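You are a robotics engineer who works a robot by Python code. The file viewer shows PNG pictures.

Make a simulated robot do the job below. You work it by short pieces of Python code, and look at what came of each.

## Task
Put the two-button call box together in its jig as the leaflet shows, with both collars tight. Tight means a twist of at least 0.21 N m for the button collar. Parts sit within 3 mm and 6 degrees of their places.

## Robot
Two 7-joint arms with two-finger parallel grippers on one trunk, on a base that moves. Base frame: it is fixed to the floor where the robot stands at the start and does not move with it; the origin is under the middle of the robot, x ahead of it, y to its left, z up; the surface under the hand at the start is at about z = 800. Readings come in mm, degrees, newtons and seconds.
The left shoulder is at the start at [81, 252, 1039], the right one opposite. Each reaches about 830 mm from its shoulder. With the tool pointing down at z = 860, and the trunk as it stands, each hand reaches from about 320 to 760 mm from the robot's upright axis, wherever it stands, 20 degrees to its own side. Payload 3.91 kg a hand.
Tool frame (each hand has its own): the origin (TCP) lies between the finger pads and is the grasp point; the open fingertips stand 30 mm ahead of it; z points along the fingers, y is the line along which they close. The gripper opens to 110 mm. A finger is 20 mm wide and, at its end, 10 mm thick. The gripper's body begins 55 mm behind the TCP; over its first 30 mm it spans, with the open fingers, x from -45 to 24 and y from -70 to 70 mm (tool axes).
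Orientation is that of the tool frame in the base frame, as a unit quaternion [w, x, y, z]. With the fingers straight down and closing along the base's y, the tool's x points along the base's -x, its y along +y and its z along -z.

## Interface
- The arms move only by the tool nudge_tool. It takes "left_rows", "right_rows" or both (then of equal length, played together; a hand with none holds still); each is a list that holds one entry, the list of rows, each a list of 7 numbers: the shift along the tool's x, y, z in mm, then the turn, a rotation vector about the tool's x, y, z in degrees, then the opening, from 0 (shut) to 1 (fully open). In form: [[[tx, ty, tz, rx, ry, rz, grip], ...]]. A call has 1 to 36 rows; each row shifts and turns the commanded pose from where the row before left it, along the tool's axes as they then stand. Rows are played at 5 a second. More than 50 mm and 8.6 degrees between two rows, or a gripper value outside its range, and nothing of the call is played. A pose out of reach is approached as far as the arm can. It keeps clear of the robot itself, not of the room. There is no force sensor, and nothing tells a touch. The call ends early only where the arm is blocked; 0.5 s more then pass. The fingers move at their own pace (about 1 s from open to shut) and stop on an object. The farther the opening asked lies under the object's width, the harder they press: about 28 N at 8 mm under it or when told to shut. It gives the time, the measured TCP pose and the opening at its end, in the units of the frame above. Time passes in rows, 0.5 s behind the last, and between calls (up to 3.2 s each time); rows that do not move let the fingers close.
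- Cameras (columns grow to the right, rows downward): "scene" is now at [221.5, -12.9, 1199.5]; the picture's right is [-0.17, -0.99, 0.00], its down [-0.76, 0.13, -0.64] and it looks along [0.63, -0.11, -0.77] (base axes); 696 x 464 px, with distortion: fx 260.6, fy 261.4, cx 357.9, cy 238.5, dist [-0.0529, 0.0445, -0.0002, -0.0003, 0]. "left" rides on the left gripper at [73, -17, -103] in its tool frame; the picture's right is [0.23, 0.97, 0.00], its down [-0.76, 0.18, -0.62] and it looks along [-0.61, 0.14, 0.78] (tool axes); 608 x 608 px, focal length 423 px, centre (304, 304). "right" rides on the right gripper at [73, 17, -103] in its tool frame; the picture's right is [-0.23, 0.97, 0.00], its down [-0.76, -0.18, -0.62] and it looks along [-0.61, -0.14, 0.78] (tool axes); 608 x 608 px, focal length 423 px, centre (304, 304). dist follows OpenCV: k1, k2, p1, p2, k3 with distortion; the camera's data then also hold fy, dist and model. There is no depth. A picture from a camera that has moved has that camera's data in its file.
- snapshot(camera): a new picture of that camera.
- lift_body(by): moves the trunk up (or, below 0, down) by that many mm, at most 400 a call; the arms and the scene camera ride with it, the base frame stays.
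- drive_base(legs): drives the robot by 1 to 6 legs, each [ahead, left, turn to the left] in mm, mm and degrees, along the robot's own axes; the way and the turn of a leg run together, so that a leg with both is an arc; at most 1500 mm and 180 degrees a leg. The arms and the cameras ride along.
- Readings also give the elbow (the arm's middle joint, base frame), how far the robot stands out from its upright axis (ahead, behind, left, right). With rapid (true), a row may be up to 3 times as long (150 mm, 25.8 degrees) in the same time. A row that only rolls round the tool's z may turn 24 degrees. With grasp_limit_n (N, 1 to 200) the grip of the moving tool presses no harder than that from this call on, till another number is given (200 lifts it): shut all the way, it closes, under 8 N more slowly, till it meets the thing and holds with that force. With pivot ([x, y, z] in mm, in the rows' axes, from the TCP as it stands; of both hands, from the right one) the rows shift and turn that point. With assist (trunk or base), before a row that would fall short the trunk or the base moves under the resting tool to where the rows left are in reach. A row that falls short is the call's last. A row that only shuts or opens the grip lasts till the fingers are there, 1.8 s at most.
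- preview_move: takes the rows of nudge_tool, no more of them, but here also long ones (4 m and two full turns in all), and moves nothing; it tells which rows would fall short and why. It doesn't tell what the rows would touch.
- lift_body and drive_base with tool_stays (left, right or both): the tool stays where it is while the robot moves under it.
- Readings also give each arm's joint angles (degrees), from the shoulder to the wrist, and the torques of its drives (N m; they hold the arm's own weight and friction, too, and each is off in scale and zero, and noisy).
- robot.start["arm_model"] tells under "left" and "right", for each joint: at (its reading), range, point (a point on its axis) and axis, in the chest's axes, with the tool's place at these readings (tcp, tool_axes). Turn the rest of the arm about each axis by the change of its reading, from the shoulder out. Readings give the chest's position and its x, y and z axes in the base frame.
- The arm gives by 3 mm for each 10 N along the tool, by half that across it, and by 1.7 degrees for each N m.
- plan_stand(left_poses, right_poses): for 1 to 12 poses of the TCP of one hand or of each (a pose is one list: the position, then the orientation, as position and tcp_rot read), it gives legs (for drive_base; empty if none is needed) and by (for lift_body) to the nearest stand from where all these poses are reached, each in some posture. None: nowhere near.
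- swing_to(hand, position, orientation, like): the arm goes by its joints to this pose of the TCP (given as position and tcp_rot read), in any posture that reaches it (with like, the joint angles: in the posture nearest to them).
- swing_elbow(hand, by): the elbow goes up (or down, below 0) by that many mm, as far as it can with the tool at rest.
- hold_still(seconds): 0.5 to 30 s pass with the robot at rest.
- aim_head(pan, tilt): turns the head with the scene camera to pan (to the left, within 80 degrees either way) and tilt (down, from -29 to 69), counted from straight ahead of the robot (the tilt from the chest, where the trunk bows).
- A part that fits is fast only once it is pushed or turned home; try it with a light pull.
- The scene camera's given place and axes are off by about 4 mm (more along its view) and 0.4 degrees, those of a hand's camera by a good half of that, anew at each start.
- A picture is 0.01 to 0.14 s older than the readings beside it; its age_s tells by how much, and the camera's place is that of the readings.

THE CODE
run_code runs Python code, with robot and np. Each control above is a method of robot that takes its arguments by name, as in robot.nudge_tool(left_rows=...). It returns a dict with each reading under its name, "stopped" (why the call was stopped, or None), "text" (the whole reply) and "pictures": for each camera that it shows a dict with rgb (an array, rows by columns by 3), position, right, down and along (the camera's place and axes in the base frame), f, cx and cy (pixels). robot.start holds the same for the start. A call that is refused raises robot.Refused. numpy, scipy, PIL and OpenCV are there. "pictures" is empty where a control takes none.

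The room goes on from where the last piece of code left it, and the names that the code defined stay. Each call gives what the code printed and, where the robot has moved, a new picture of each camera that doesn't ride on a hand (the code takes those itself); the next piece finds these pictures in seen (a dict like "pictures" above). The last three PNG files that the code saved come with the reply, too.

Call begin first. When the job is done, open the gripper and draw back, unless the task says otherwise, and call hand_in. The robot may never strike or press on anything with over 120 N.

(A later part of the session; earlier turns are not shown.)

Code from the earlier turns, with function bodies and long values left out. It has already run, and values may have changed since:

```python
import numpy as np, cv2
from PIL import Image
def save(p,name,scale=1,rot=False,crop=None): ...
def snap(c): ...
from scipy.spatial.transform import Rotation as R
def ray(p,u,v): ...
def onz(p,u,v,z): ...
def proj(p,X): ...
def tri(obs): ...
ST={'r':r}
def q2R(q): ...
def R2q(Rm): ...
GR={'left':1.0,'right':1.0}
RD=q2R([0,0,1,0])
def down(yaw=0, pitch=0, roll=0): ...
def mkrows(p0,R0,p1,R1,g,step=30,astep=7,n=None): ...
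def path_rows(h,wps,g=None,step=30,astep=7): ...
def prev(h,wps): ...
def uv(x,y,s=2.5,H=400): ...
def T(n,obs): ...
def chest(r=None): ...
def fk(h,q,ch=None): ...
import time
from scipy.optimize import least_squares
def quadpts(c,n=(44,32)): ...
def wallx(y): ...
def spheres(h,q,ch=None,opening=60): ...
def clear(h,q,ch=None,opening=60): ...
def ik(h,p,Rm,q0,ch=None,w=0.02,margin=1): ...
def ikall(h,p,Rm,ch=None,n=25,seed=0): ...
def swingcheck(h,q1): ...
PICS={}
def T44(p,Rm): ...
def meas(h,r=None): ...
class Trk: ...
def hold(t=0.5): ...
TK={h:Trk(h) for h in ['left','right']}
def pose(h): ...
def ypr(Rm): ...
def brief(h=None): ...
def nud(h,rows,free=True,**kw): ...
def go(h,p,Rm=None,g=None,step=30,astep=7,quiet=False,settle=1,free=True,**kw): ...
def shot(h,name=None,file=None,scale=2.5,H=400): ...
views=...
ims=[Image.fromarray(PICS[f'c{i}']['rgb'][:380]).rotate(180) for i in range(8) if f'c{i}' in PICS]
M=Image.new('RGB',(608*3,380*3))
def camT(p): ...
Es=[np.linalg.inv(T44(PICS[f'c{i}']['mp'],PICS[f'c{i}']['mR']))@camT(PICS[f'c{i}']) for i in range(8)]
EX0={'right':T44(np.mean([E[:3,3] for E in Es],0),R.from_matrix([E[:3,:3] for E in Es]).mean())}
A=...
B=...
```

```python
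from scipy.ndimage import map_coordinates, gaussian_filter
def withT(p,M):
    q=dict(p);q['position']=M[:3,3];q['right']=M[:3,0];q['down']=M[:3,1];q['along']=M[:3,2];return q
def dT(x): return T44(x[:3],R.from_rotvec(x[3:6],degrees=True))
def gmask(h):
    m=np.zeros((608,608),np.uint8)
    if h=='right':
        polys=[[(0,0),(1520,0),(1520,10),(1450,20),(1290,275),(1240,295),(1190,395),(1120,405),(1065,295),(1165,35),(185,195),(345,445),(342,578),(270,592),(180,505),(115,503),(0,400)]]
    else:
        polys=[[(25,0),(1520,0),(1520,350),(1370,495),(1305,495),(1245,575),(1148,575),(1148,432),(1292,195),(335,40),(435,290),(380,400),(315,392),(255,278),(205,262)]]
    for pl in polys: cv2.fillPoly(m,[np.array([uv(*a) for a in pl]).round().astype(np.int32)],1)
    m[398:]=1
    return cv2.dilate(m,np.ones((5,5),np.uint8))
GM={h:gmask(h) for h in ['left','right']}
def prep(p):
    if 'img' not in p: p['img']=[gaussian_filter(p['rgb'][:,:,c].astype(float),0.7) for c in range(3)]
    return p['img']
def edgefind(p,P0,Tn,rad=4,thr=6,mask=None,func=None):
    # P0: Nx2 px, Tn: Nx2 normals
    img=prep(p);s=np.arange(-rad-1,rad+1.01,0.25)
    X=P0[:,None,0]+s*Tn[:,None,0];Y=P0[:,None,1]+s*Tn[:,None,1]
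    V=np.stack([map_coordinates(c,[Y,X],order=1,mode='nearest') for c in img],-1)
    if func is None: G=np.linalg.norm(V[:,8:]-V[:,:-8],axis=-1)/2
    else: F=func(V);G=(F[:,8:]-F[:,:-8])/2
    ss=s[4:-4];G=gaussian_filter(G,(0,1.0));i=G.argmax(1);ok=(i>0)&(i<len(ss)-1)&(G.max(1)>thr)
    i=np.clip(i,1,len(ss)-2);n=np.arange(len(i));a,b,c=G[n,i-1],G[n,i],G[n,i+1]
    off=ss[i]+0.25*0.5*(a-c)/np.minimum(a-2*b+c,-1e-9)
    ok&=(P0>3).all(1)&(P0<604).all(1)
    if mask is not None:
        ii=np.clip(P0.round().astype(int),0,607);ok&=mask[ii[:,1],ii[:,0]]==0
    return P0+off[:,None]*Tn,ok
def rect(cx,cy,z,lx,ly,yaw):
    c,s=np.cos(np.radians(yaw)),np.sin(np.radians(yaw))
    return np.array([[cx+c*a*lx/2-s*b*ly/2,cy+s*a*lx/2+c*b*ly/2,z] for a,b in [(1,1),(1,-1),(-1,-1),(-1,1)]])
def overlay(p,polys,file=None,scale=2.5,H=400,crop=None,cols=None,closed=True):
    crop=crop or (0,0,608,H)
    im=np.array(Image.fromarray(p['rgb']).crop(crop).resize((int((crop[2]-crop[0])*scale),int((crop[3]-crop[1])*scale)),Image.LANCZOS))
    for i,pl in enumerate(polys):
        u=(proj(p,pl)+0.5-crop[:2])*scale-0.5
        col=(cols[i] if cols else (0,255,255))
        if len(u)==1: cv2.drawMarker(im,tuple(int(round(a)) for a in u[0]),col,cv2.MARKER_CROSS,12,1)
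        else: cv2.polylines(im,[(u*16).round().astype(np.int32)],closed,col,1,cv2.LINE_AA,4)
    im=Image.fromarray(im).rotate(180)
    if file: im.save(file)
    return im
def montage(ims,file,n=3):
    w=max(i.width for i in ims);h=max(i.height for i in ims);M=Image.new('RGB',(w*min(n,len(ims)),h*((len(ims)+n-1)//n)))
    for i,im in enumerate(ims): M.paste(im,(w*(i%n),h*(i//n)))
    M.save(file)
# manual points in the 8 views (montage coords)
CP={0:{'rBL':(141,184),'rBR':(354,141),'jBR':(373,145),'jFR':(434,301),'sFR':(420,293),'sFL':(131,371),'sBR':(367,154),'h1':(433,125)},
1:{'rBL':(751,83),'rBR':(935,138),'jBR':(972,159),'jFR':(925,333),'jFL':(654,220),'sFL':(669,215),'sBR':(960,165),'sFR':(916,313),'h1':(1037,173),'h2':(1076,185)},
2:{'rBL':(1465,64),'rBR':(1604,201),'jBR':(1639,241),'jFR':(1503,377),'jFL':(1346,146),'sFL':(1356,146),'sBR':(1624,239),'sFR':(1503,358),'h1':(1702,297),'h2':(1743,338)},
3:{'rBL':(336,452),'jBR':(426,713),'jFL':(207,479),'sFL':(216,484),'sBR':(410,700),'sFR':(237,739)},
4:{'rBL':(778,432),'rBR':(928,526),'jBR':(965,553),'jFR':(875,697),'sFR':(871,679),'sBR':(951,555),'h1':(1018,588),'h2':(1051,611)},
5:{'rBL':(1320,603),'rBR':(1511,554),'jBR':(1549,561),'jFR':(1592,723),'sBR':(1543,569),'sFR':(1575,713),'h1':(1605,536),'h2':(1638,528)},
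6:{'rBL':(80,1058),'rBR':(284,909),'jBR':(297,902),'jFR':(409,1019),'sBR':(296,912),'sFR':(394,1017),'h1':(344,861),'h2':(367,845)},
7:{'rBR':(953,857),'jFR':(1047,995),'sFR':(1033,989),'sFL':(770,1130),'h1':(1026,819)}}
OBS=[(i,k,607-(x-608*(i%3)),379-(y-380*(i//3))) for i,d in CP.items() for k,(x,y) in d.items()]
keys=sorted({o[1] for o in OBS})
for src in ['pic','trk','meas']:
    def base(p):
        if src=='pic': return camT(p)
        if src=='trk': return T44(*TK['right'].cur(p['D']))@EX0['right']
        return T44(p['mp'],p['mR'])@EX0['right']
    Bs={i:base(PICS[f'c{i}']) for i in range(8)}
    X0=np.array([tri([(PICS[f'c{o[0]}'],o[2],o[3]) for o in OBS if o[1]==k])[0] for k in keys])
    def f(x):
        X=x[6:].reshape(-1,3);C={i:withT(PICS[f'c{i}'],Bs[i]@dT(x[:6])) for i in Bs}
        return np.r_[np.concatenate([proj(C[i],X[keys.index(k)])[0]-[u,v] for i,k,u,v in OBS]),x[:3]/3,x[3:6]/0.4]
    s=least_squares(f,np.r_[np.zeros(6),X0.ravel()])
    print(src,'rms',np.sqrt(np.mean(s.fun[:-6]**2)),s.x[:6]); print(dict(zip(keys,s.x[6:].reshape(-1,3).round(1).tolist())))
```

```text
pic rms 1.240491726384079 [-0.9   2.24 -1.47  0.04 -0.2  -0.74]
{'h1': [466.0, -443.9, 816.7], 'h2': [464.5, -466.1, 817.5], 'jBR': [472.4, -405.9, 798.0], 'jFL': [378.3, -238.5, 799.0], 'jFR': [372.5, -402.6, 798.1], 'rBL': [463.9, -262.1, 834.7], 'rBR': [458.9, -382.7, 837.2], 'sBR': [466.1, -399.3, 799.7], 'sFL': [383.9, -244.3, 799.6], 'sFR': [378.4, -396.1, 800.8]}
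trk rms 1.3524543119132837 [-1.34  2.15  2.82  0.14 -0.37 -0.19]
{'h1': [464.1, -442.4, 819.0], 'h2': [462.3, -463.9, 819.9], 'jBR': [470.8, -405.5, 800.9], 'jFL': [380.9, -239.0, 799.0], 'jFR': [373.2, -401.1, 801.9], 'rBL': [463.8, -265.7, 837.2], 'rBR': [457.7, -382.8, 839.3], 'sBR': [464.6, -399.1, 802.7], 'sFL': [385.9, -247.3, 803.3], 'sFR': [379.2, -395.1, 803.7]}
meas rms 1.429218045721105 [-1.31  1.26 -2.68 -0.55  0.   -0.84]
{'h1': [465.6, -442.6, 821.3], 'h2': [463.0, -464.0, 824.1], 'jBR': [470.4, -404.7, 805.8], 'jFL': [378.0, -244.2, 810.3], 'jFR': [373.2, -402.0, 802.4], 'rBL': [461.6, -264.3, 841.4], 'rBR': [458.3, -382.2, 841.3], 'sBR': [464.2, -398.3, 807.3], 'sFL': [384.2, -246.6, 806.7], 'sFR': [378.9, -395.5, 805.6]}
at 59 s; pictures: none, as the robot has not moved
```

```python
EX={'right':EX0['right'].copy()}
def avgT(Ms,w=None):
    w=np.ones(len(Ms)) if w is None else np.array(w,float)
    return T44(np.average([M[:3,3] for M in Ms],0,w),R.from_matrix([M[:3,:3] for M in Ms]).mean(w))
def toolT(p,usetrk=True):
    Ms=[camT(p)@np.linalg.inv(EX0[p['hand']]),T44(p['mp'],p['mR'])]
    if usetrk: Ms.append(T44(p['tp'],p['tR']))
    return avgT(Ms)
def cal(p,usetrk=True): return withT(p,toolT(p,usetrk)@EX[p['hand']])
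for i in range(8): PICS[f'c{i}']['tp'],PICS[f'c{i}']['tR']=TK['right'].cur(PICS[f'c{i}']['D'])
ORG=lambda V:(V[...,0]-V[...,2])
def inpoly(u,poly,margin=0):
    poly=poly.astype(np.float32); return np.array([cv2.pointPolygonTest(poly,(float(a),float(b)),True)>margin for a,b in u])
def fitedges(model,x0,views,sig,free_ex=False,pose_sig=(0.6,0.12),rads=(6,4,3,2),ns=10,verbose=True,base=None):
    # model(x,cam)-> list of (A,B,func,vis) ; normal points to the right of A->B in the image for func sign
    names=list(x0);x=np.array([x0[k] for k in names],float);xp=x.copy();sg=np.array([sig.get(k,50) for k in names])
    nv=len(views);h=views[0]['hand'];base=base or [toolT(p) for p in views]
    z=np.r_[x,np.zeros(6),np.zeros(6*nv)];nx=len(x)
    def cams(z): return [withT(p,base[i]@dT(z[nx+6+6*i:nx+12+6*i])@EX[p['hand']]@dT(z[nx:nx+6])) for i,p in enumerate(views)]
    for p in views: prep(p)
    for rad in rads:
        C=cams(z);d=dict(zip(names,z[:nx]));M=[];cp=[c['position'].copy() for c in C]
        for i,c in enumerate(C):
            segs=model(d,cp[i]);rec=[]
            for j,(A,B,func,inside,vis) in enumerate(segs):
                ua,ub,ui=proj(c,[A,B,inside]);L=np.linalg.norm(ub-ua)
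                n=int(min(ns,max(1,L//5)));t=(np.arange(n)+0.5)/n*0.8+0.1
                Pp=ua+(ub-ua)*t[:,None];nn=np.array([-(ub-ua)[1],(ub-ua)[0]])/max(L,1e-6)
                if (ui-ua)@nn<0: nn=-nn
                Q,ok=edgefind(c,Pp,np.tile(nn,(n,1)),rad,4,GM[c['hand']] if c.get('usemask',True) else None,func)
                if vis is not None: ok&=vis(c,Pp)
                for qq in Q[ok]: rec.append((j,*qq))
            M.append(np.array(rec).reshape(-1,3))
        def fe(z):
            C=cams(z);d=dict(zip(names,z[:nx]));out=[]
            for i,c in enumerate(C):
                if not len(M[i]): continue
                segs=model(d,cp[i]);ua=proj(c,[s[0] for s in segs]);ub=proj(c,[s[1] for s in segs]);j=M[i][:,0].astype(int)
                e=ub-ua;e/=np.linalg.norm(e,axis=1)[:,None];w=M[i][:,1:]-ua[j]
                out.append(e[j,0]*w[:,1]-e[j,1]*w[:,0])
            return np.concatenate(out)
        def f(z):
            e=fe(z)/0.8;e=np.sign(e)*np.sqrt(np.log1p(e**2))
            return np.r_[e,(z[:nx]-xp)/sg,z[nx:nx+6]/(np.repeat([2.5,0.3],3) if free_ex else 1e-4),z[nx+6:]/np.tile(np.repeat(pose_sig,3),nv)]
        s=least_squares(f,z,max_nfev=12,x_scale='jac');z=s.x
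    e=fe(z);sd=np.sqrt(np.diag(np.linalg.pinv(s.jac.T@s.jac)))
    d=dict(zip(names,map(float,z[:nx])))
    if verbose:
        print('n',[len(m) for m in M],'med|e|',np.median(abs(e)).round(2),' '.join(f'{k}={d[k]:.2f}±{sd[i]:.2f}' for i,k in enumerate(names) if sg[i]>0.01))
        if free_ex: print('ex',z[nx:nx+6],sd[nx:nx+6])
    return d,cams(z),z[nx:nx+6],z[nx+6:].reshape(-1,6),M
def prism_sil(top,zb,cp,func,vis=None,inner=False):
    out=[];c=top.mean(0)
    for i in range(len(top)):
        A,B=top[i].copy(),top[(i+1)%len(top)].copy();m=(A+B)/2;e=B-A;n=np.array([e[1],-e[0],0]);n/=np.linalg.norm(n)
        if n@(m-c)<0:n=-n
        if inner:n=-n
        if n@(cp-m)>0: A[2]=B[2]=zb
        out.append((A,B,func,(A+B)/2-n*2,vis))
    return out
def loc(d,dx,dy):
    c,s=np.cos(np.radians(d['yaw'])),np.sin(np.radians(d['yaw']));return d['cx']+c*dx-s*dy,d['cy']+s*dx+c*dy
def boxmodel(d,cp):
    S=[];op=rect(d['cx'],d['cy'],d['zr']+3,d['bx']-6,d['by']-6,d['yaw'])
    vis=lambda c,P:inpoly(P,proj(c,op),4)
    neg=lambda V:-ORG(V)
    for sy in (1,-1):
        X,Y=loc(d,d['sx'],sy*d['sy'])
        S+=prism_sil(rect(X,Y,d['zs'],d['so_x'],d['so_y'],d['yaw']),d['zf'],cp,neg,vis)
        S+=prism_sil(rect(X,Y,d['zs'],d['so_x']-2*d['sw'],d['so_y']-2*d['sw'],d['yaw']),d['zf'],cp,neg,vis,inner=True)
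    top=rect(d['cx'],d['cy'],d['zr'],d['bx'],d['by'],d['yaw']);bot=top.copy();bot[:,2]=d['zj']
    hull=lambda c:cv2.convexHull(proj(c,np.r_[top,bot]).astype(np.float32))[:,0]
    vis2=lambda c,P:~inpoly(P,hull(c),-5)
    J=rect(*loc(d,d['jx0'],d['jy0']),d['zj'],d['jx'],d['jy'],d['yaw'])
    for i in range(4): S.append((J[i],J[(i+1)%4],None,J.mean(0),vis2))
    sil=prism_sil(top,d['zj'],cp,ORG)
    S+=[s for s in sil if s[0][2]>d['zj']+1]
    for i in range(4):
        if (sil[i][0][2]>d['zj']+1)!=(sil[i-1][0][2]>d['zj']+1): S.append((top[i],bot[i]+[0,0,8],ORG,top.mean(0),None))
    return S
x0=dict(cx=425.5,cy=-321,yaw=-2.6,zr=837,bx=72,by=120,sx=6,sy=29,zs=809,zf=805,so_x=39,so_y=27,sw=2.5,zj=800,jx=100,jy=164,jx0=0,jy0=0)
V8=[PICS[f'c{i}'] for i in range(8)]
t0=time.time()
BX,C8,ex,dp,Mm=fitedges(boxmodel,x0,V8,dict(jx0=0.3,jy0=0.3),free_ex=True,rads=(7,5,3,2));print(time.time()-t0);print(dp)
montage([overlay(c,[np.array(s[:2]) for s in boxmodel(BX,c['position'])],scale=1.5,H=380) for c in [C8[0],C8[2],C8[3],C8[7]]],'m.png',2)
```

```text
n [204, 181, 176, 188, 169, 184, 196, 217] med|e| 0.19 cx=424.86±0.40 cy=-322.69±0.50 yaw=-2.59±0.26 zr=841.71±1.58 bx=71.03±0.61 by=117.58±1.00 sx=6.08±0.09 sy=28.74±0.24 zs=814.45±1.69 zf=809.65±1.72 so_x=35.78±0.31 so_y=26.05±0.23 sw=2.43±0.06 zj=803.88±1.76 jx=98.05±0.85 jy=161.95±1.38 jx0=0.08±0.12 jy0=-0.15±0.08
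ex [-2.85  1.37  0.36 -0.26 -0.06  0.04] [0.62 0.98 1.71 0.12 0.17 0.22]
15.817687511444092
[[ 0.54 -0.47 -0.14  0.06  0.03 -0.01]
 [-0.04 -0.1  -0.14 -0.01 -0.05 -0.04]
 [-0.65  0.13 -0.1   0.   -0.06 -0.02]
 [ 0.3  -0.28 -0.14  0.02 -0.03  0.01]
 [ 0.16  0.37 -0.1  -0.05  0.01 -0.03]
 [-0.07 -0.2  -0.2  -0.01 -0.01 -0.  ]
 [-0.11  0.25  0.42 -0.02  0.    0.06]
 [-0.18  0.11  0.36  0.01  0.07  0.04]]
at 59 s; pictures: m.png
```

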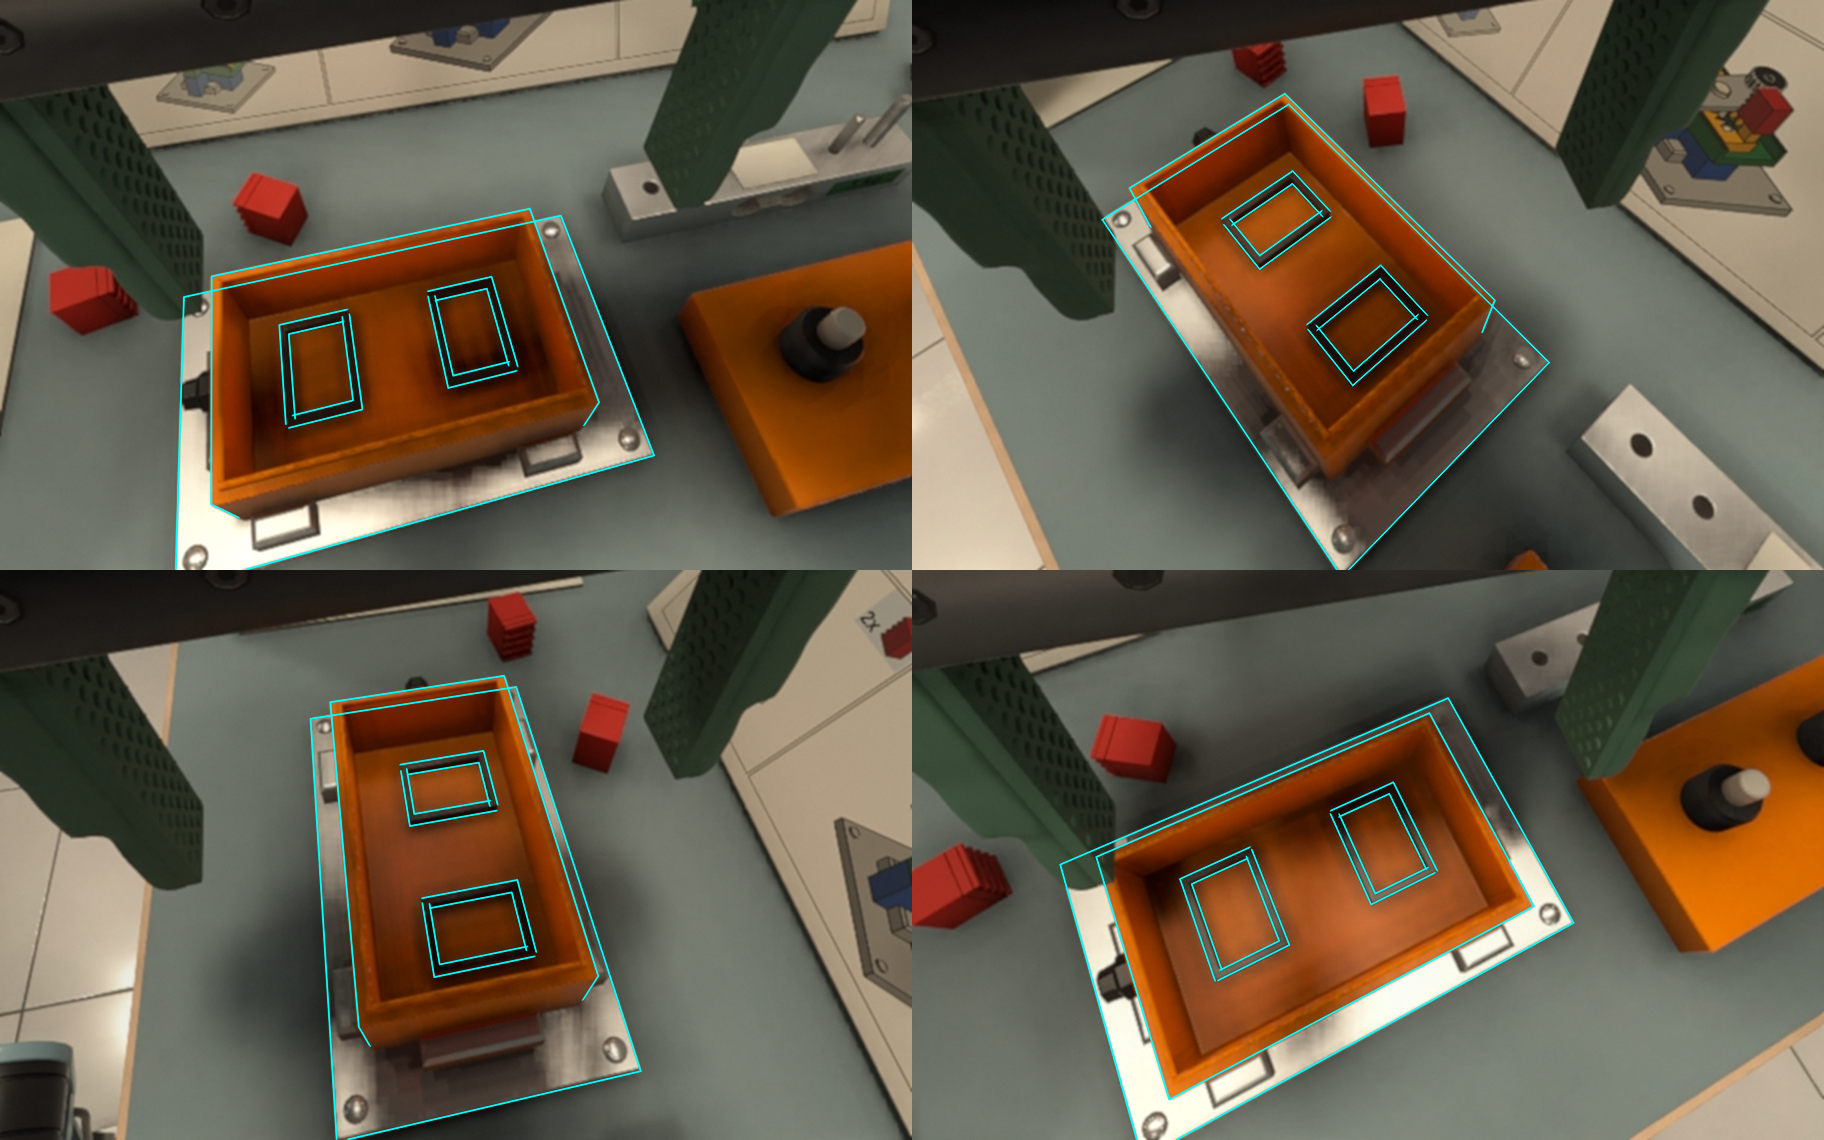

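```python
views=[([400,-340,900],down(-2.6,0)),([360,-340,930],down(-2.6,25)),([470,-340,930],down(-2.6,-28)),([400,-340,1060],down(-2.6,0)),([420,-400,940],down(60,10,20)),([440,-340,930],down(120,0)),([440,-330,930],down(160,0)),([425,-330,930],down(180,-10)),([425,-330,920],down(90,-15))]
for i,(p,Rm) in enumerate(views):
    p0,R0=pose('right');q=ST['r']['right_joint angles'];ok=True
    rv=(R0.inv()*Rm).as_rotvec()
    for t in (0.33,0.66,1):
        q,e=ik('right',p0+(np.array(p)-p0)*t,R0*R.from_rotvec(rv*t),q); c=clear('right',q,opening=110)
        if min(v[0] for v in c.values())<40 or e>1: print('skip',i,c,e); ok=False;break
    if not ok: continue
    go('right',p,Rm); shot('right',f'd{i}')
VV=V8+[PICS[f'd{i}'] for i in range(9) if f'd{i}' in PICS]
for p in VV: p['tp'],p['tR']=TK['right'].cur(p['D'])
EX['right']=EX0['right']@dT(ex)
montage([overlay(cal(p),[np.array(s[:2]) for s in boxmodel(BX,cal(p)['position'])],scale=1,H=380) for p in VV[8:]],'m.png',3)
```

```text
t=59.6 right cmd=[ 400.02 -339.93  900.11] [-2.59 -0.    0.03] dev=[0.18 0.43 0.89] [ 0.2  -0.01  0.07] open=110.3 q=[111, 0, -97, 90, 86, -83, 91] tau=[17.27, -0.37, 8.72, 0.45, 0.03, 0.03, 0.0]
t=61.0 right cmd=[ 359.93 -340.08  930.04] [-2.6  25.    0.03] dev=[-0.63 -0.72  0.36] [ 0.29 -0.07  0.07] open=110.3 q=[120, -3, -103, 112, 67, -87, 118] tau=[14.98, 0.69, 8.26, -0.12, -0.32, -0.12, 0.0]
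t=63.1 right cmd=[ 470.03 -340.    930.01] [ -2.63 -28.02  -0.02] dev=[0.27 0.3  0.39] [-0.22  0.23 -0.27] open=110.3 q=[108, -14, -89, 40, 107, -103, 56] tau=[20.65, -0.52, 5.13, 1.24, 0.23, -0.14, 0.13]
t=64.8 right cmd=[ 400.08 -340.1  1060.  ] [-2.58 -0.    0.02] dev=[ 0.92 -0.7  -0.1 ] [ 0.09 -0.12  0.29] open=110.3 q=[126, 0, -86, 89, 101, -94, 90] tau=[17.78, 1.41, 8.39, -0.95, 0.04, -0.06, 0.04]
t=67.3 right cmd=[ 420.04 -400.03  940.05] [60. 10. 20.] dev=[ 0.46 -0.37  0.65] [ 0.04 -0.01  0.03] open=110.3 q=[104, 18, -84, 95, 98, -80, 10] tau=[18.12, 0.36, 8.77, 1.59, 0.29, 0.22, 0.05]
t=69.5 right cmd=[ 440.05 -339.94  930.03] [120.01   0.01   0.  ] dev=[0.75 0.74 0.37] [0.11 0.19 0.14] open=110.3 q=[112, -1, -92, 82, 87, -87, -39] tau=[18.09, -0.56, 8.14, 0.39, -0.15, 0.01, 0.02]
t=71.1 right cmd=[ 440.03 -330.    929.97] [160.02  -0.02   0.01] dev=[ 0.57 -0.1  -0.37] [-0.25 -0.17  0.39] open=110.3 q=[112, -3, -93, 80, 87, -87, -80] tau=[17.93, -0.58, 8.49, 0.14, -0.07, -0.06, 0.08]
t=72.3 right cmd=[ 424.94 -329.93  929.94] [-179.99  -10.     -0.01] dev=[-0.94  1.13 -0.94] [ 0.1  -0.09  0.11] open=110.3 q=[114, -1, -96, 91, 79, -84, -89] tau=[18.05, 0.02, 8.32, 0.36, -0.32, -0.11, 0.01]
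t=75.5 right cmd=[ 425.   -329.95  920.02] [ 90.01 -14.99   0.01] dev=[0.   0.85 0.28] [0.05 0.16 0.06] open=110.3 q=[111, -11, -95, 73, 85, -100, -8] tau=[17.56, -0.23, 7.69, 0.33, -0.12, -0.32, -0.01]
at 75 s; pictures: scene, m.png
```

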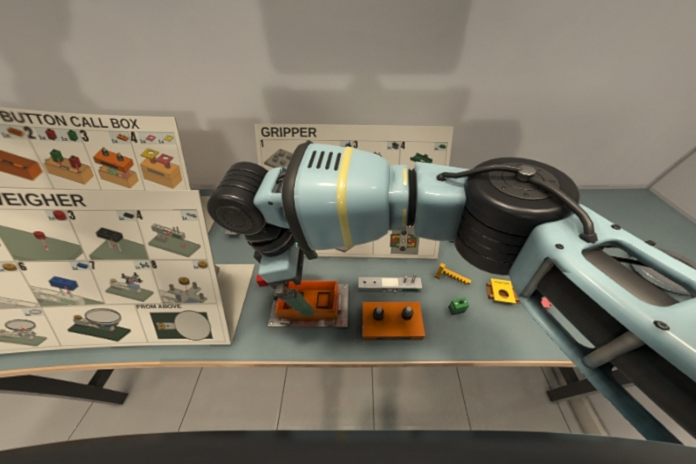

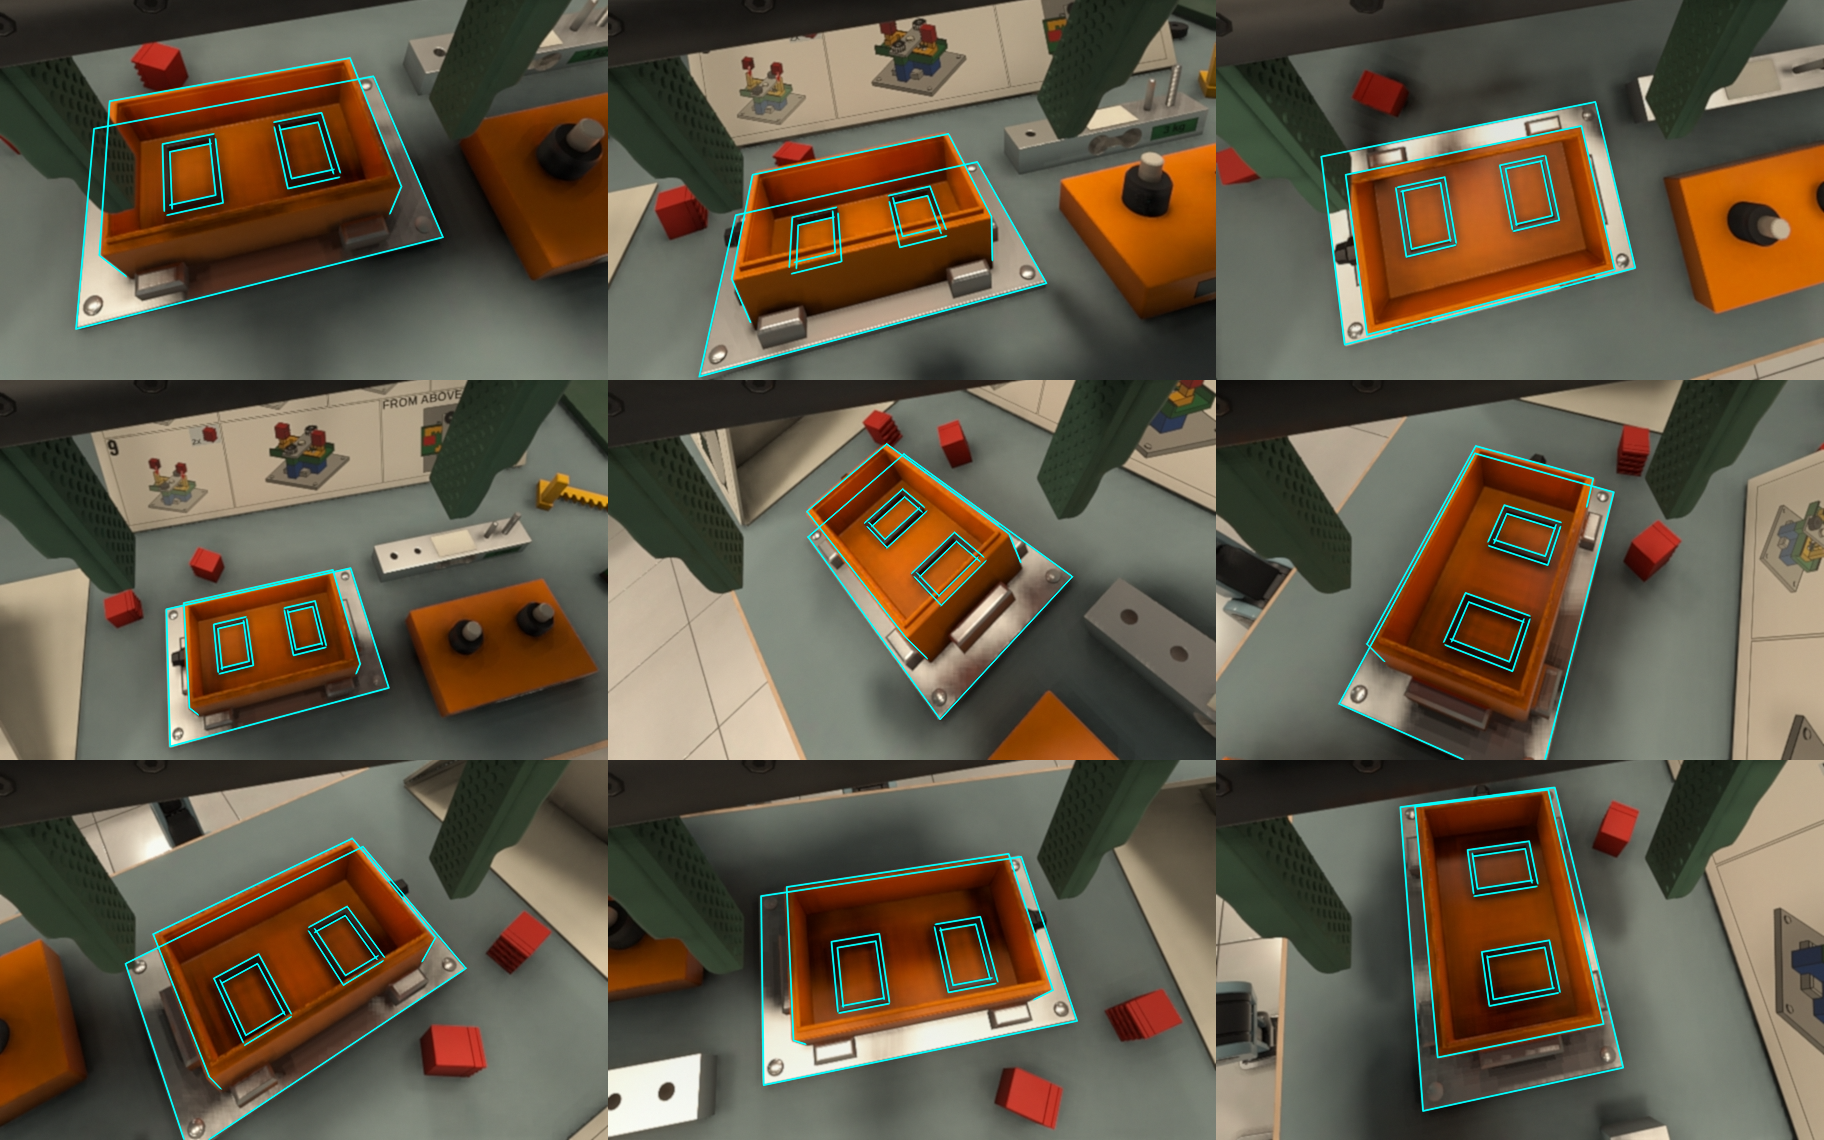

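```python
EX['right']=EX0['right']@dT(ex*0.5)
t0=time.time()
BX,CC,ex2,dp,Mm=fitedges(boxmodel,BX,VV,dict(jx0=0.3,jy0=0.3),free_ex=True,rads=(6,3,2),ns=6,pose_sig=(0.5,0.12));print(time.time()-t0);print(dp.std(0))
EX['right']=EX['right']@dT(ex2)
print(EX['right'][:3,3],EX0['right'][:3,3])
c=withT(VV[0],EX['right'])
for (x,y),yy in [((338,445),55),((335,570),55),((1075,295),-55),((1127,393),-55)]:
    o,d=ray(c,607.5-x/2.5,399.5-y/2.5);print(o+d*(yy-o[1])/d[1], o+d*(30-o[2])/d[2])
go('right',[400,-450,950],down(40))
go('right',[398,-630,920],down(-2.6)); shot('right','g0')
go('right',[398,-632,900],down(50)); shot('right','g1')
go('right',[398,-632,900],down(100)); shot('right','g2')
montage([overlay(cal(PICS[k]),[[[398.3,-631.9,831.5]]],scale=1.5) for k in ['g0','g1','g2']],'m.png',2)
```

```text
n [131, 126, 123, 126, 118, 124, 123, 138, 132, 93, 132, 132, 115, 121, 123, 134, 132] med|e| 0.2 cx=425.09±0.18 cy=-322.79±0.19 yaw=-2.66±0.19 zr=842.08±0.63 bx=71.33±0.29 by=118.19±0.47 sx=5.97±0.05 sy=28.86±0.11 zs=814.93±0.65 zf=810.15±0.65 so_x=36.00±0.15 so_y=26.17±0.12 sw=2.47±0.04 zj=804.53±0.65 jx=98.58±0.40 jy=162.44±0.64 jx0=0.01±0.07 jy0=-0.11±0.06
ex [-1.91  1.01 -1.13 -0.2  -0.    0.13] [0.41 0.56 0.97 0.09 0.12 0.15]
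47.51365041732788
[0.3  0.25 0.24 0.03 0.05 0.04]
[  74.07   14.35 -104.38] [  74.02   17.77 -102.58]
[-6.96 55.   26.97] [-8.83 55.94 30.  ]
[11.39 55.   26.52] [ 9.73 56.08 30.  ]
[ -8.01 -55.    28.27] [ -9.08 -55.9   30.  ]
[  9.99 -55.    28.06] [  9.05 -56.02  30.  ]
t=77.7 right cmd=[ 400.07 -449.97  949.99] [40.01  0.    0.01] dev=[0.93 0.57 0.11] [0.21 0.07 0.12] open=110.3 q=[109, 19, -86, 108, 85, -93, 45] tau=[17.32, -0.3, 8.22, 0.62, 0.06, -0.08, 0.0]
t=79.7 right cmd=[ 398.01 -630.01  920.19] [-2.6  -0.   -0.02] dev=[ 0.09 -0.09  1.71] [ 0.25 -0.01 -0.04] open=110.3 q=[105, 50, -86, 120, 83, -90, 70] tau=[15.29, 0.77, 7.83, 1.19, -0.11, -0.08, 0.02]
t=81.6 right cmd=[ 397.91 -631.95  900.05] [49.99 -0.01  0.01] dev=[-0.51  1.05  0.75] [ 0.16  0.19 -0.04] open=110.3 q=[104, 49, -89, 119, 80, -87, 17] tau=[14.8, 1.07, 7.75, 1.2, -0.1, 0.07, 0.04]
t=83.6 right cmd=[ 398.14 -632.01  900.18] [100.02  -0.02   0.01] dev=[0.96 0.21 1.82] [0.08 0.24 0.28] open=110.3 q=[107, 49, -92, 119, 82, -85, -33] tau=[14.86, 0.84, 7.76, 1.58, -0.04, 0.02, 0.05]
at 84 s; pictures: scene, m.png
```

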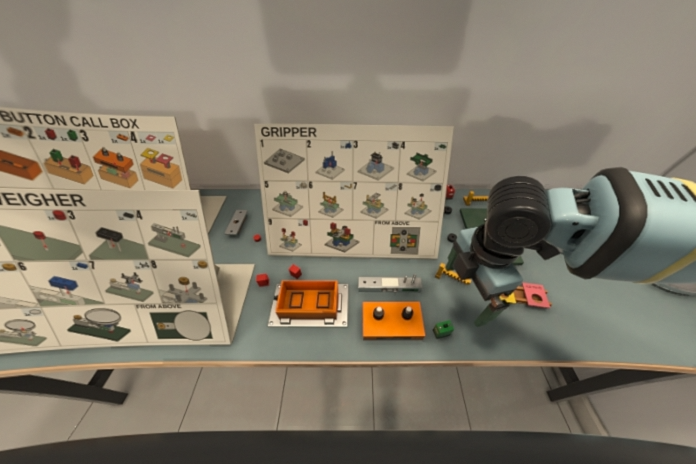

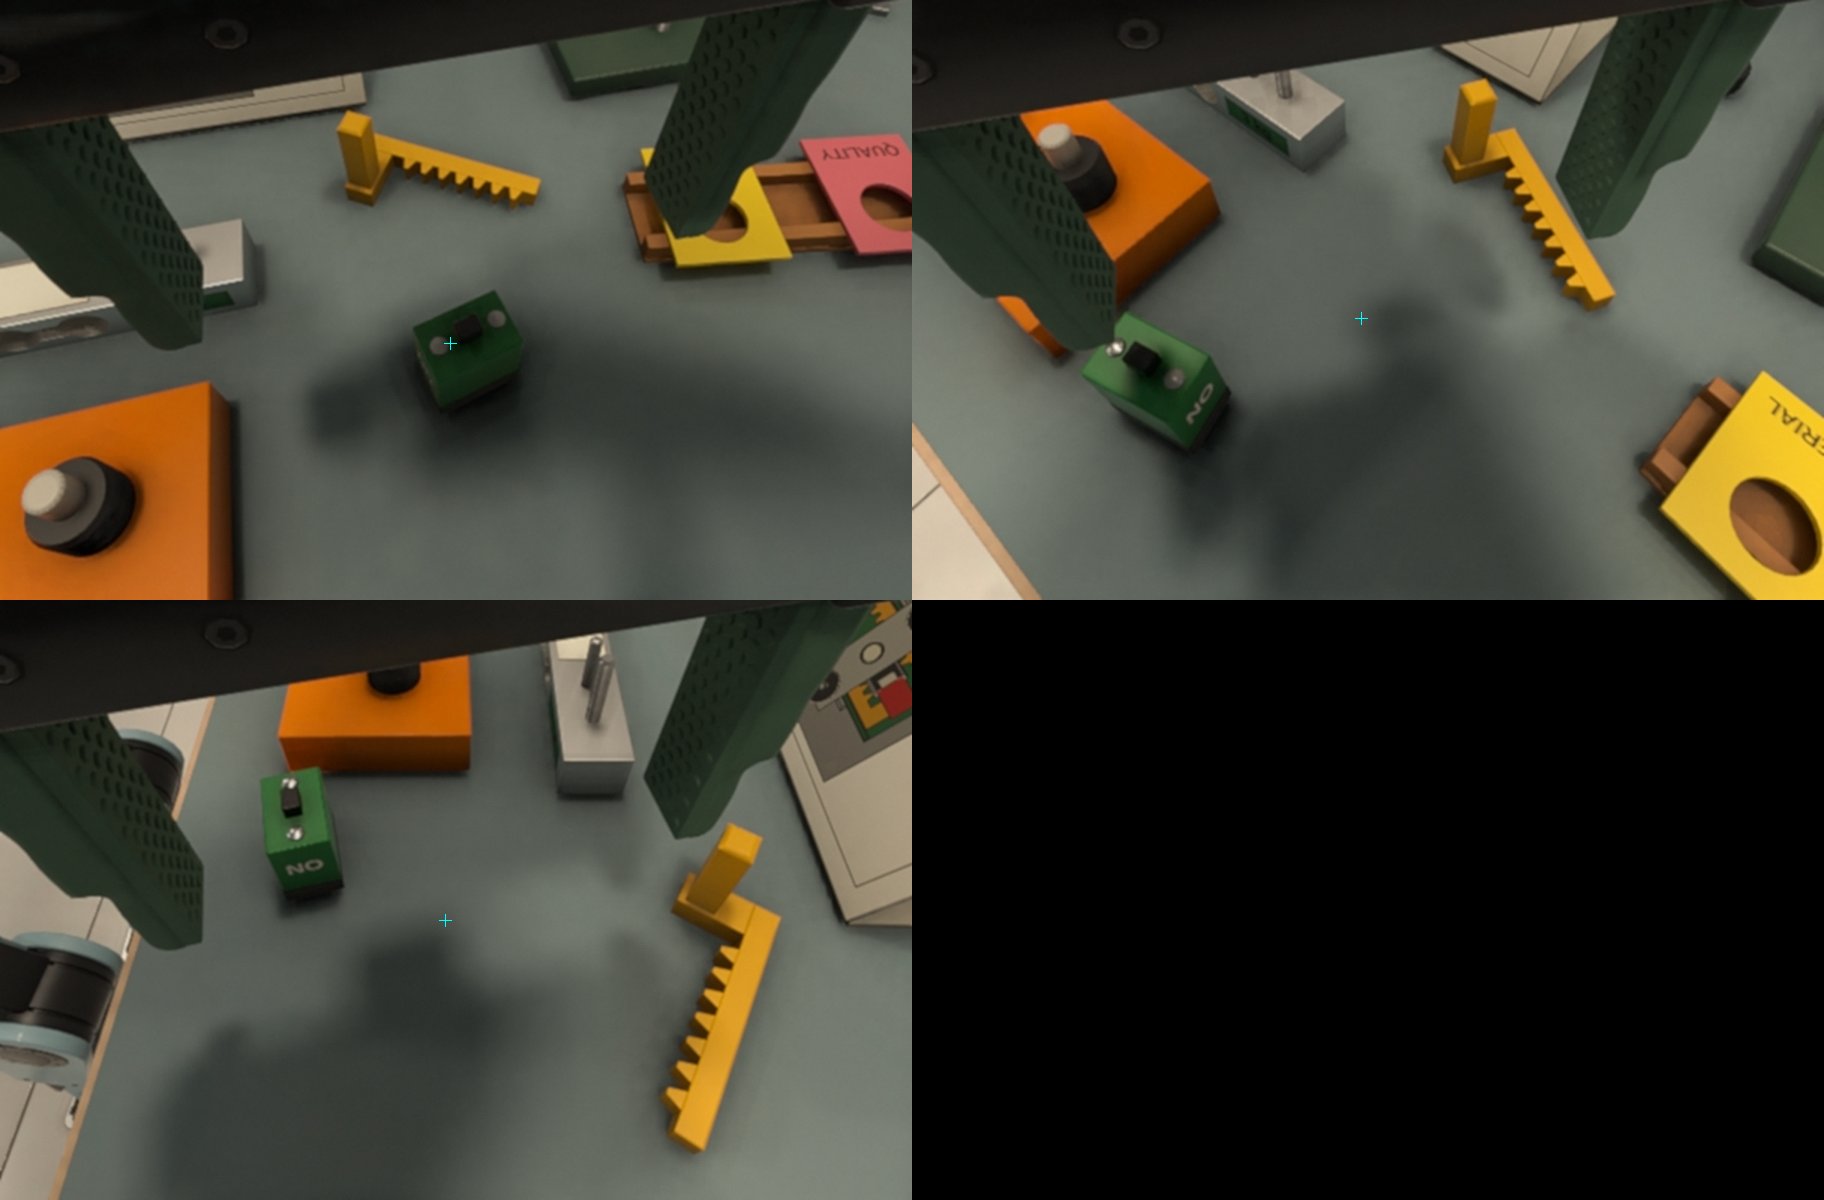

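```python
hold(2); shot('right','g3')
print(np.abs(PICS['g3']['rgb'].astype(int)-PICS['g2']['rgb']).mean())
def uvm(x,y,s=1.5,H=400): return 607.5-(x+0.5)/s, H-0.5-(y+0.5)/s
g1,g2=cal(PICS['g1']),cal(PICS['g2'])
T('screw near',[(g1,*uvm(1175-912,379)),(g2,*uvm(295,833-600))])
T('screw far',[(g1,*uvm(1115-912,348)),(g2,*uvm(289,784-600))])
print(onz(cal(PICS['g0']),*uvm(439,345),834),onz(cal(PICS['g0']),*uvm(497,319),834))
montage([overlay(cal(PICS[k]),[],scale=1.5) for k in ['g2','g3']],'m.png',2)
```

```text
5.401340135907202
screw near [ 353.94 -604.59  837.86] [0.51 0.43]
screw far [ 349.93 -585.22  836.99] [0.12 0.1 ]
[ 397.68 -628.24  834.  ] [ 400.74 -648.08  834.  ]
at 86 s; pictures: scene, m.png
```

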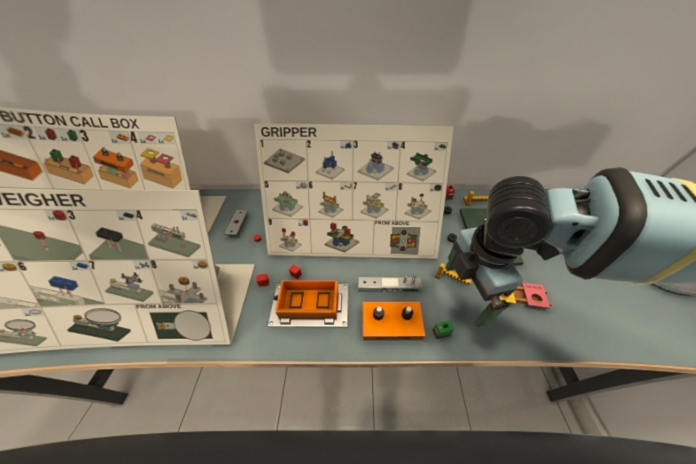

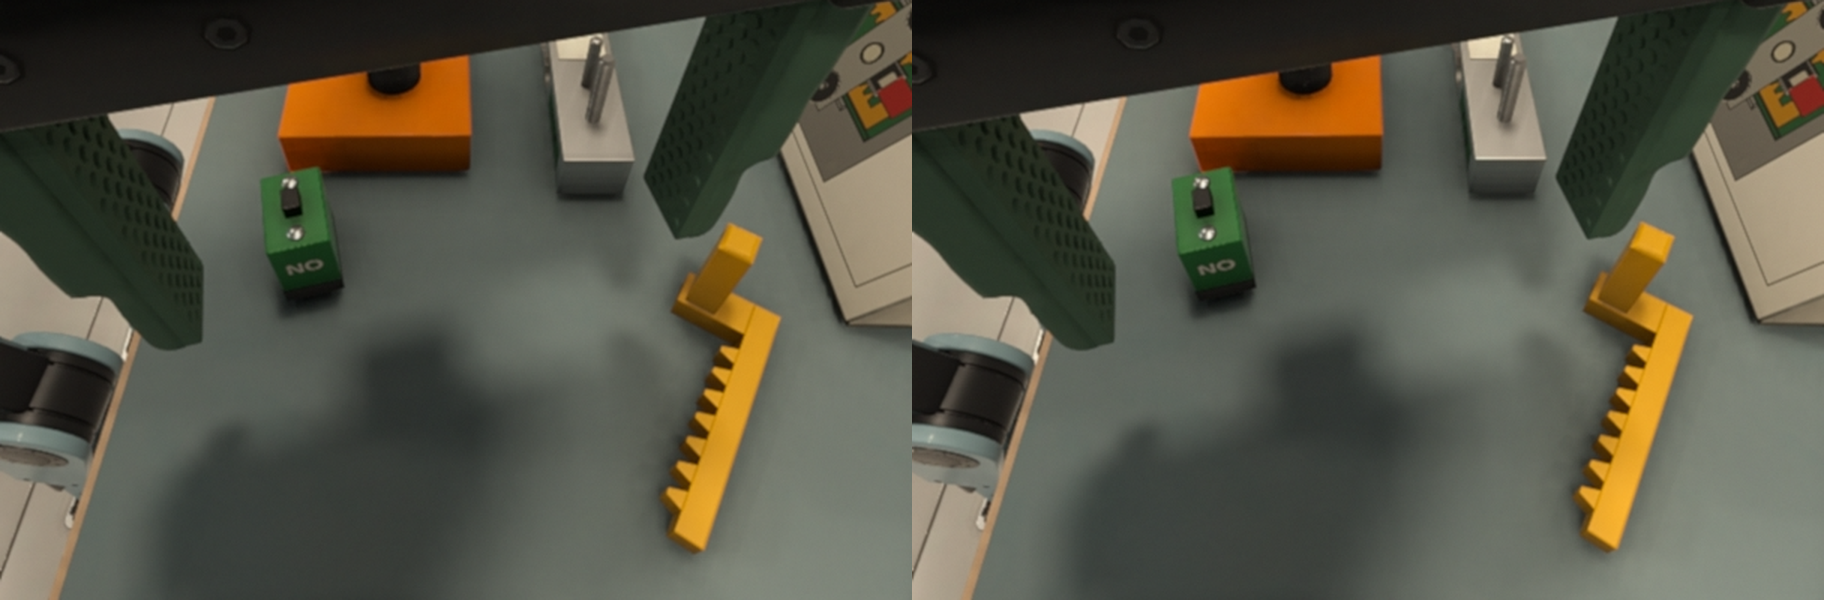

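```python
go('right',[365,-595,910],down(60),settle=4); shot('right','g4')
go('right',[360,-595,910],down(150),settle=4); shot('right','g5')
go('right',[352,-595,895],down(101.7),g=0.45,settle=6); shot('right','g6')
GRN=lambda V:(V[...,1]-0.5*V[...,0]-0.5*V[...,2])*2
def blockmodel(func):
    def m(d,cp):
        top=rect(d['cx'],d['cy'],d['zt'],d['lx'],d['ly'],d['yaw']);bot=top.copy();bot[:,2]=d['zb']
        S=prism_sil(top,d['zb'],cp,func);out=list(S)
        for i in range(4):
            if (S[i][0][2]>d['zb']+1)!=(S[i-1][0][2]>d['zb']+1): out.append((top[i],bot[i],func,(top.mean(0)+bot.mean(0))/2,None))
        return out
    return m
gv=[PICS[k] for k in ['g3','g4','g5','g6']]
for p in gv[3:]: p['usemask']=False
GB,CC,_,dp,_=fitedges(blockmodel(GRN),dict(cx=352,cy=-595,yaw=101.7,zt=836,zb=806,lx=30,ly=20),gv,{},rads=(6,4,2))
montage([overlay(c,[np.array(s[:2]) for s in blockmodel(GRN)(GB,c['position'])],scale=1.5) for c in CC],'m.png',2)
```

```text
t=87.6 right cmd=[ 365.06 -594.96  909.97] [60.01  0.01 -0.01] dev=[ 0.74  0.86 -0.27] [-0.04 -0.15 -0.  ] open=110.3 q=[106, 46, -90, 125, 81, -88, 17] tau=[14.91, 1.24, 7.43, 1.18, -0.07, 0.02, -0.01]
t=91.1 right cmd=[ 360.01 -595.01  910.05] [150.  -0.   0.] dev=[ 0.09 -0.19  0.85] [ 0.11 -0.03 -0.02] open=110.3 q=[109, 46, -94, 126, 82, -86, -72] tau=[14.26, 0.67, 7.49, 1.45, -0.1, 0.03, 0.07]
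t=93.8 right cmd=[ 351.95 -594.99  894.97] [101.69   0.01   0.  ] dev=[-0.75 -0.11 -0.37] [0.07 0.09 0.  ] open=49.9 q=[105, 46, -93, 128, 78, -86, -23] tau=[14.36, 1.18, 7.25, 1.72, -0.11, 0.01, 0.04]
n [39, 43, 42, 45] med|e| 0.15 cx=350.94±0.34 cy=-592.03±0.62 yaw=101.23±0.28 zt=833.82±1.27 zb=807.35±1.46 lx=29.14±0.27 ly=19.07±0.17
at 94 s; pictures: scene, m.png
```

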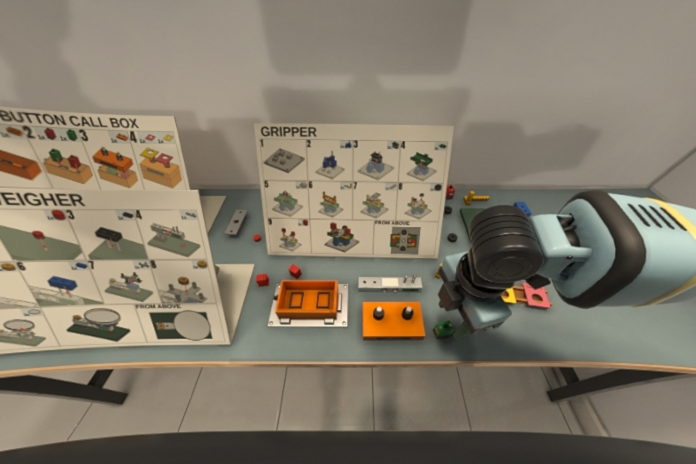

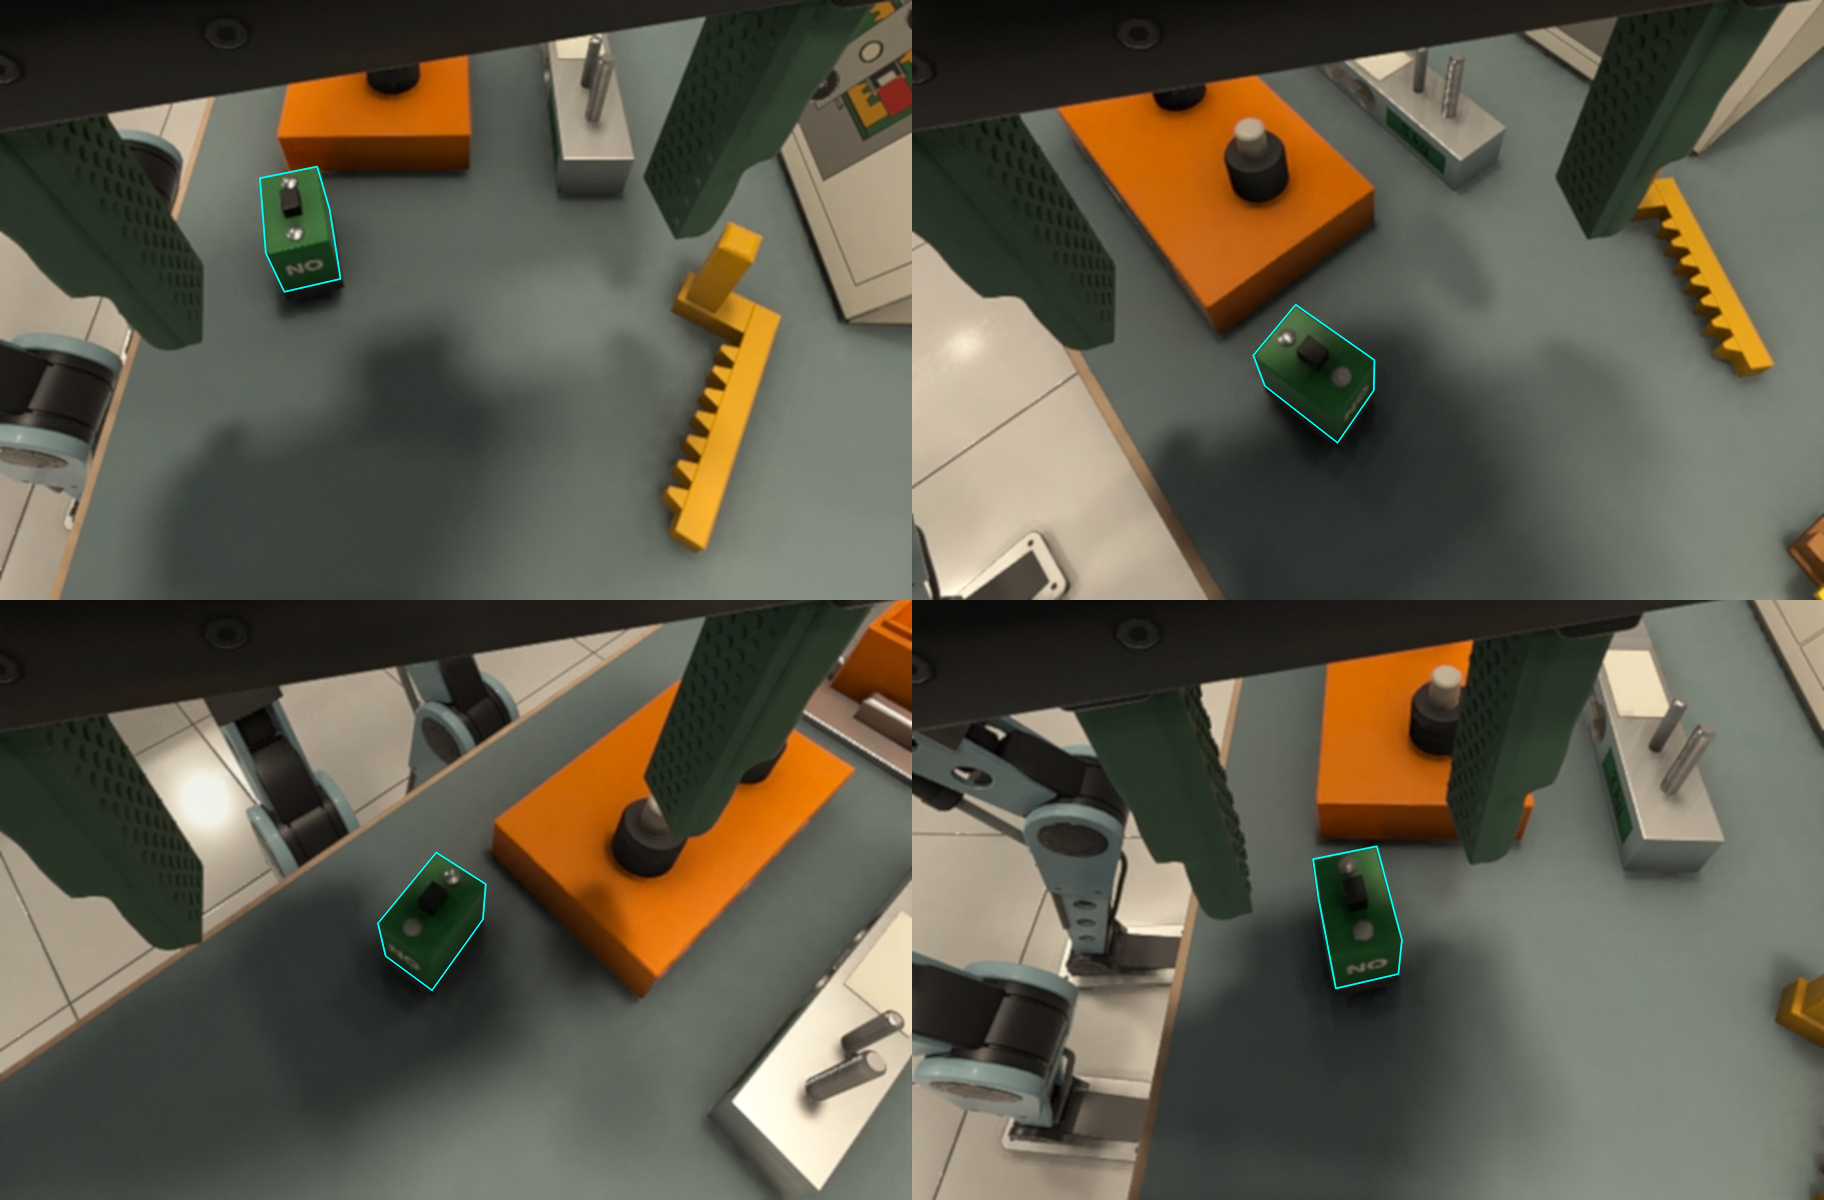

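```python
go('right',[351,-592,870],down(101.2),g=0.36,step=15,settle=1)
go('right',[351,-592,848],down(101.2),step=8,settle=4); a=shot('right','g7')
c=cal(a)
overlay(c,[np.array(s[:2]) for s in blockmodel(GRN)(GB,c['position'])],'a.png')
```

```text
t=94.7 right cmd=[ 350.94 -591.97  869.98] [101.19   0.    -0.  ] dev=[-0.94  0.37 -0.08] [ 0.08 -0.07  0.  ] open=39.9 q=[102, 46, -94, 126, 75, -84, -22] tau=[13.91, 1.29, 6.86, 2.3, -0.14, 0.09, -0.01]
t=96.2 right cmd=[ 350.95 -591.95  848.  ] [101.19   0.     0.  ] dev=[-0.75  0.95  0.3 ] [ 0.08 -0.07  0.  ] open=39.9 q=[101, 45, -97, 125, 72, -82, -22] tau=[14.2, 1.93, 7.36, 2.34, -0.07, 0.01, 0.04]
at 96 s; pictures: scene, a.png
```

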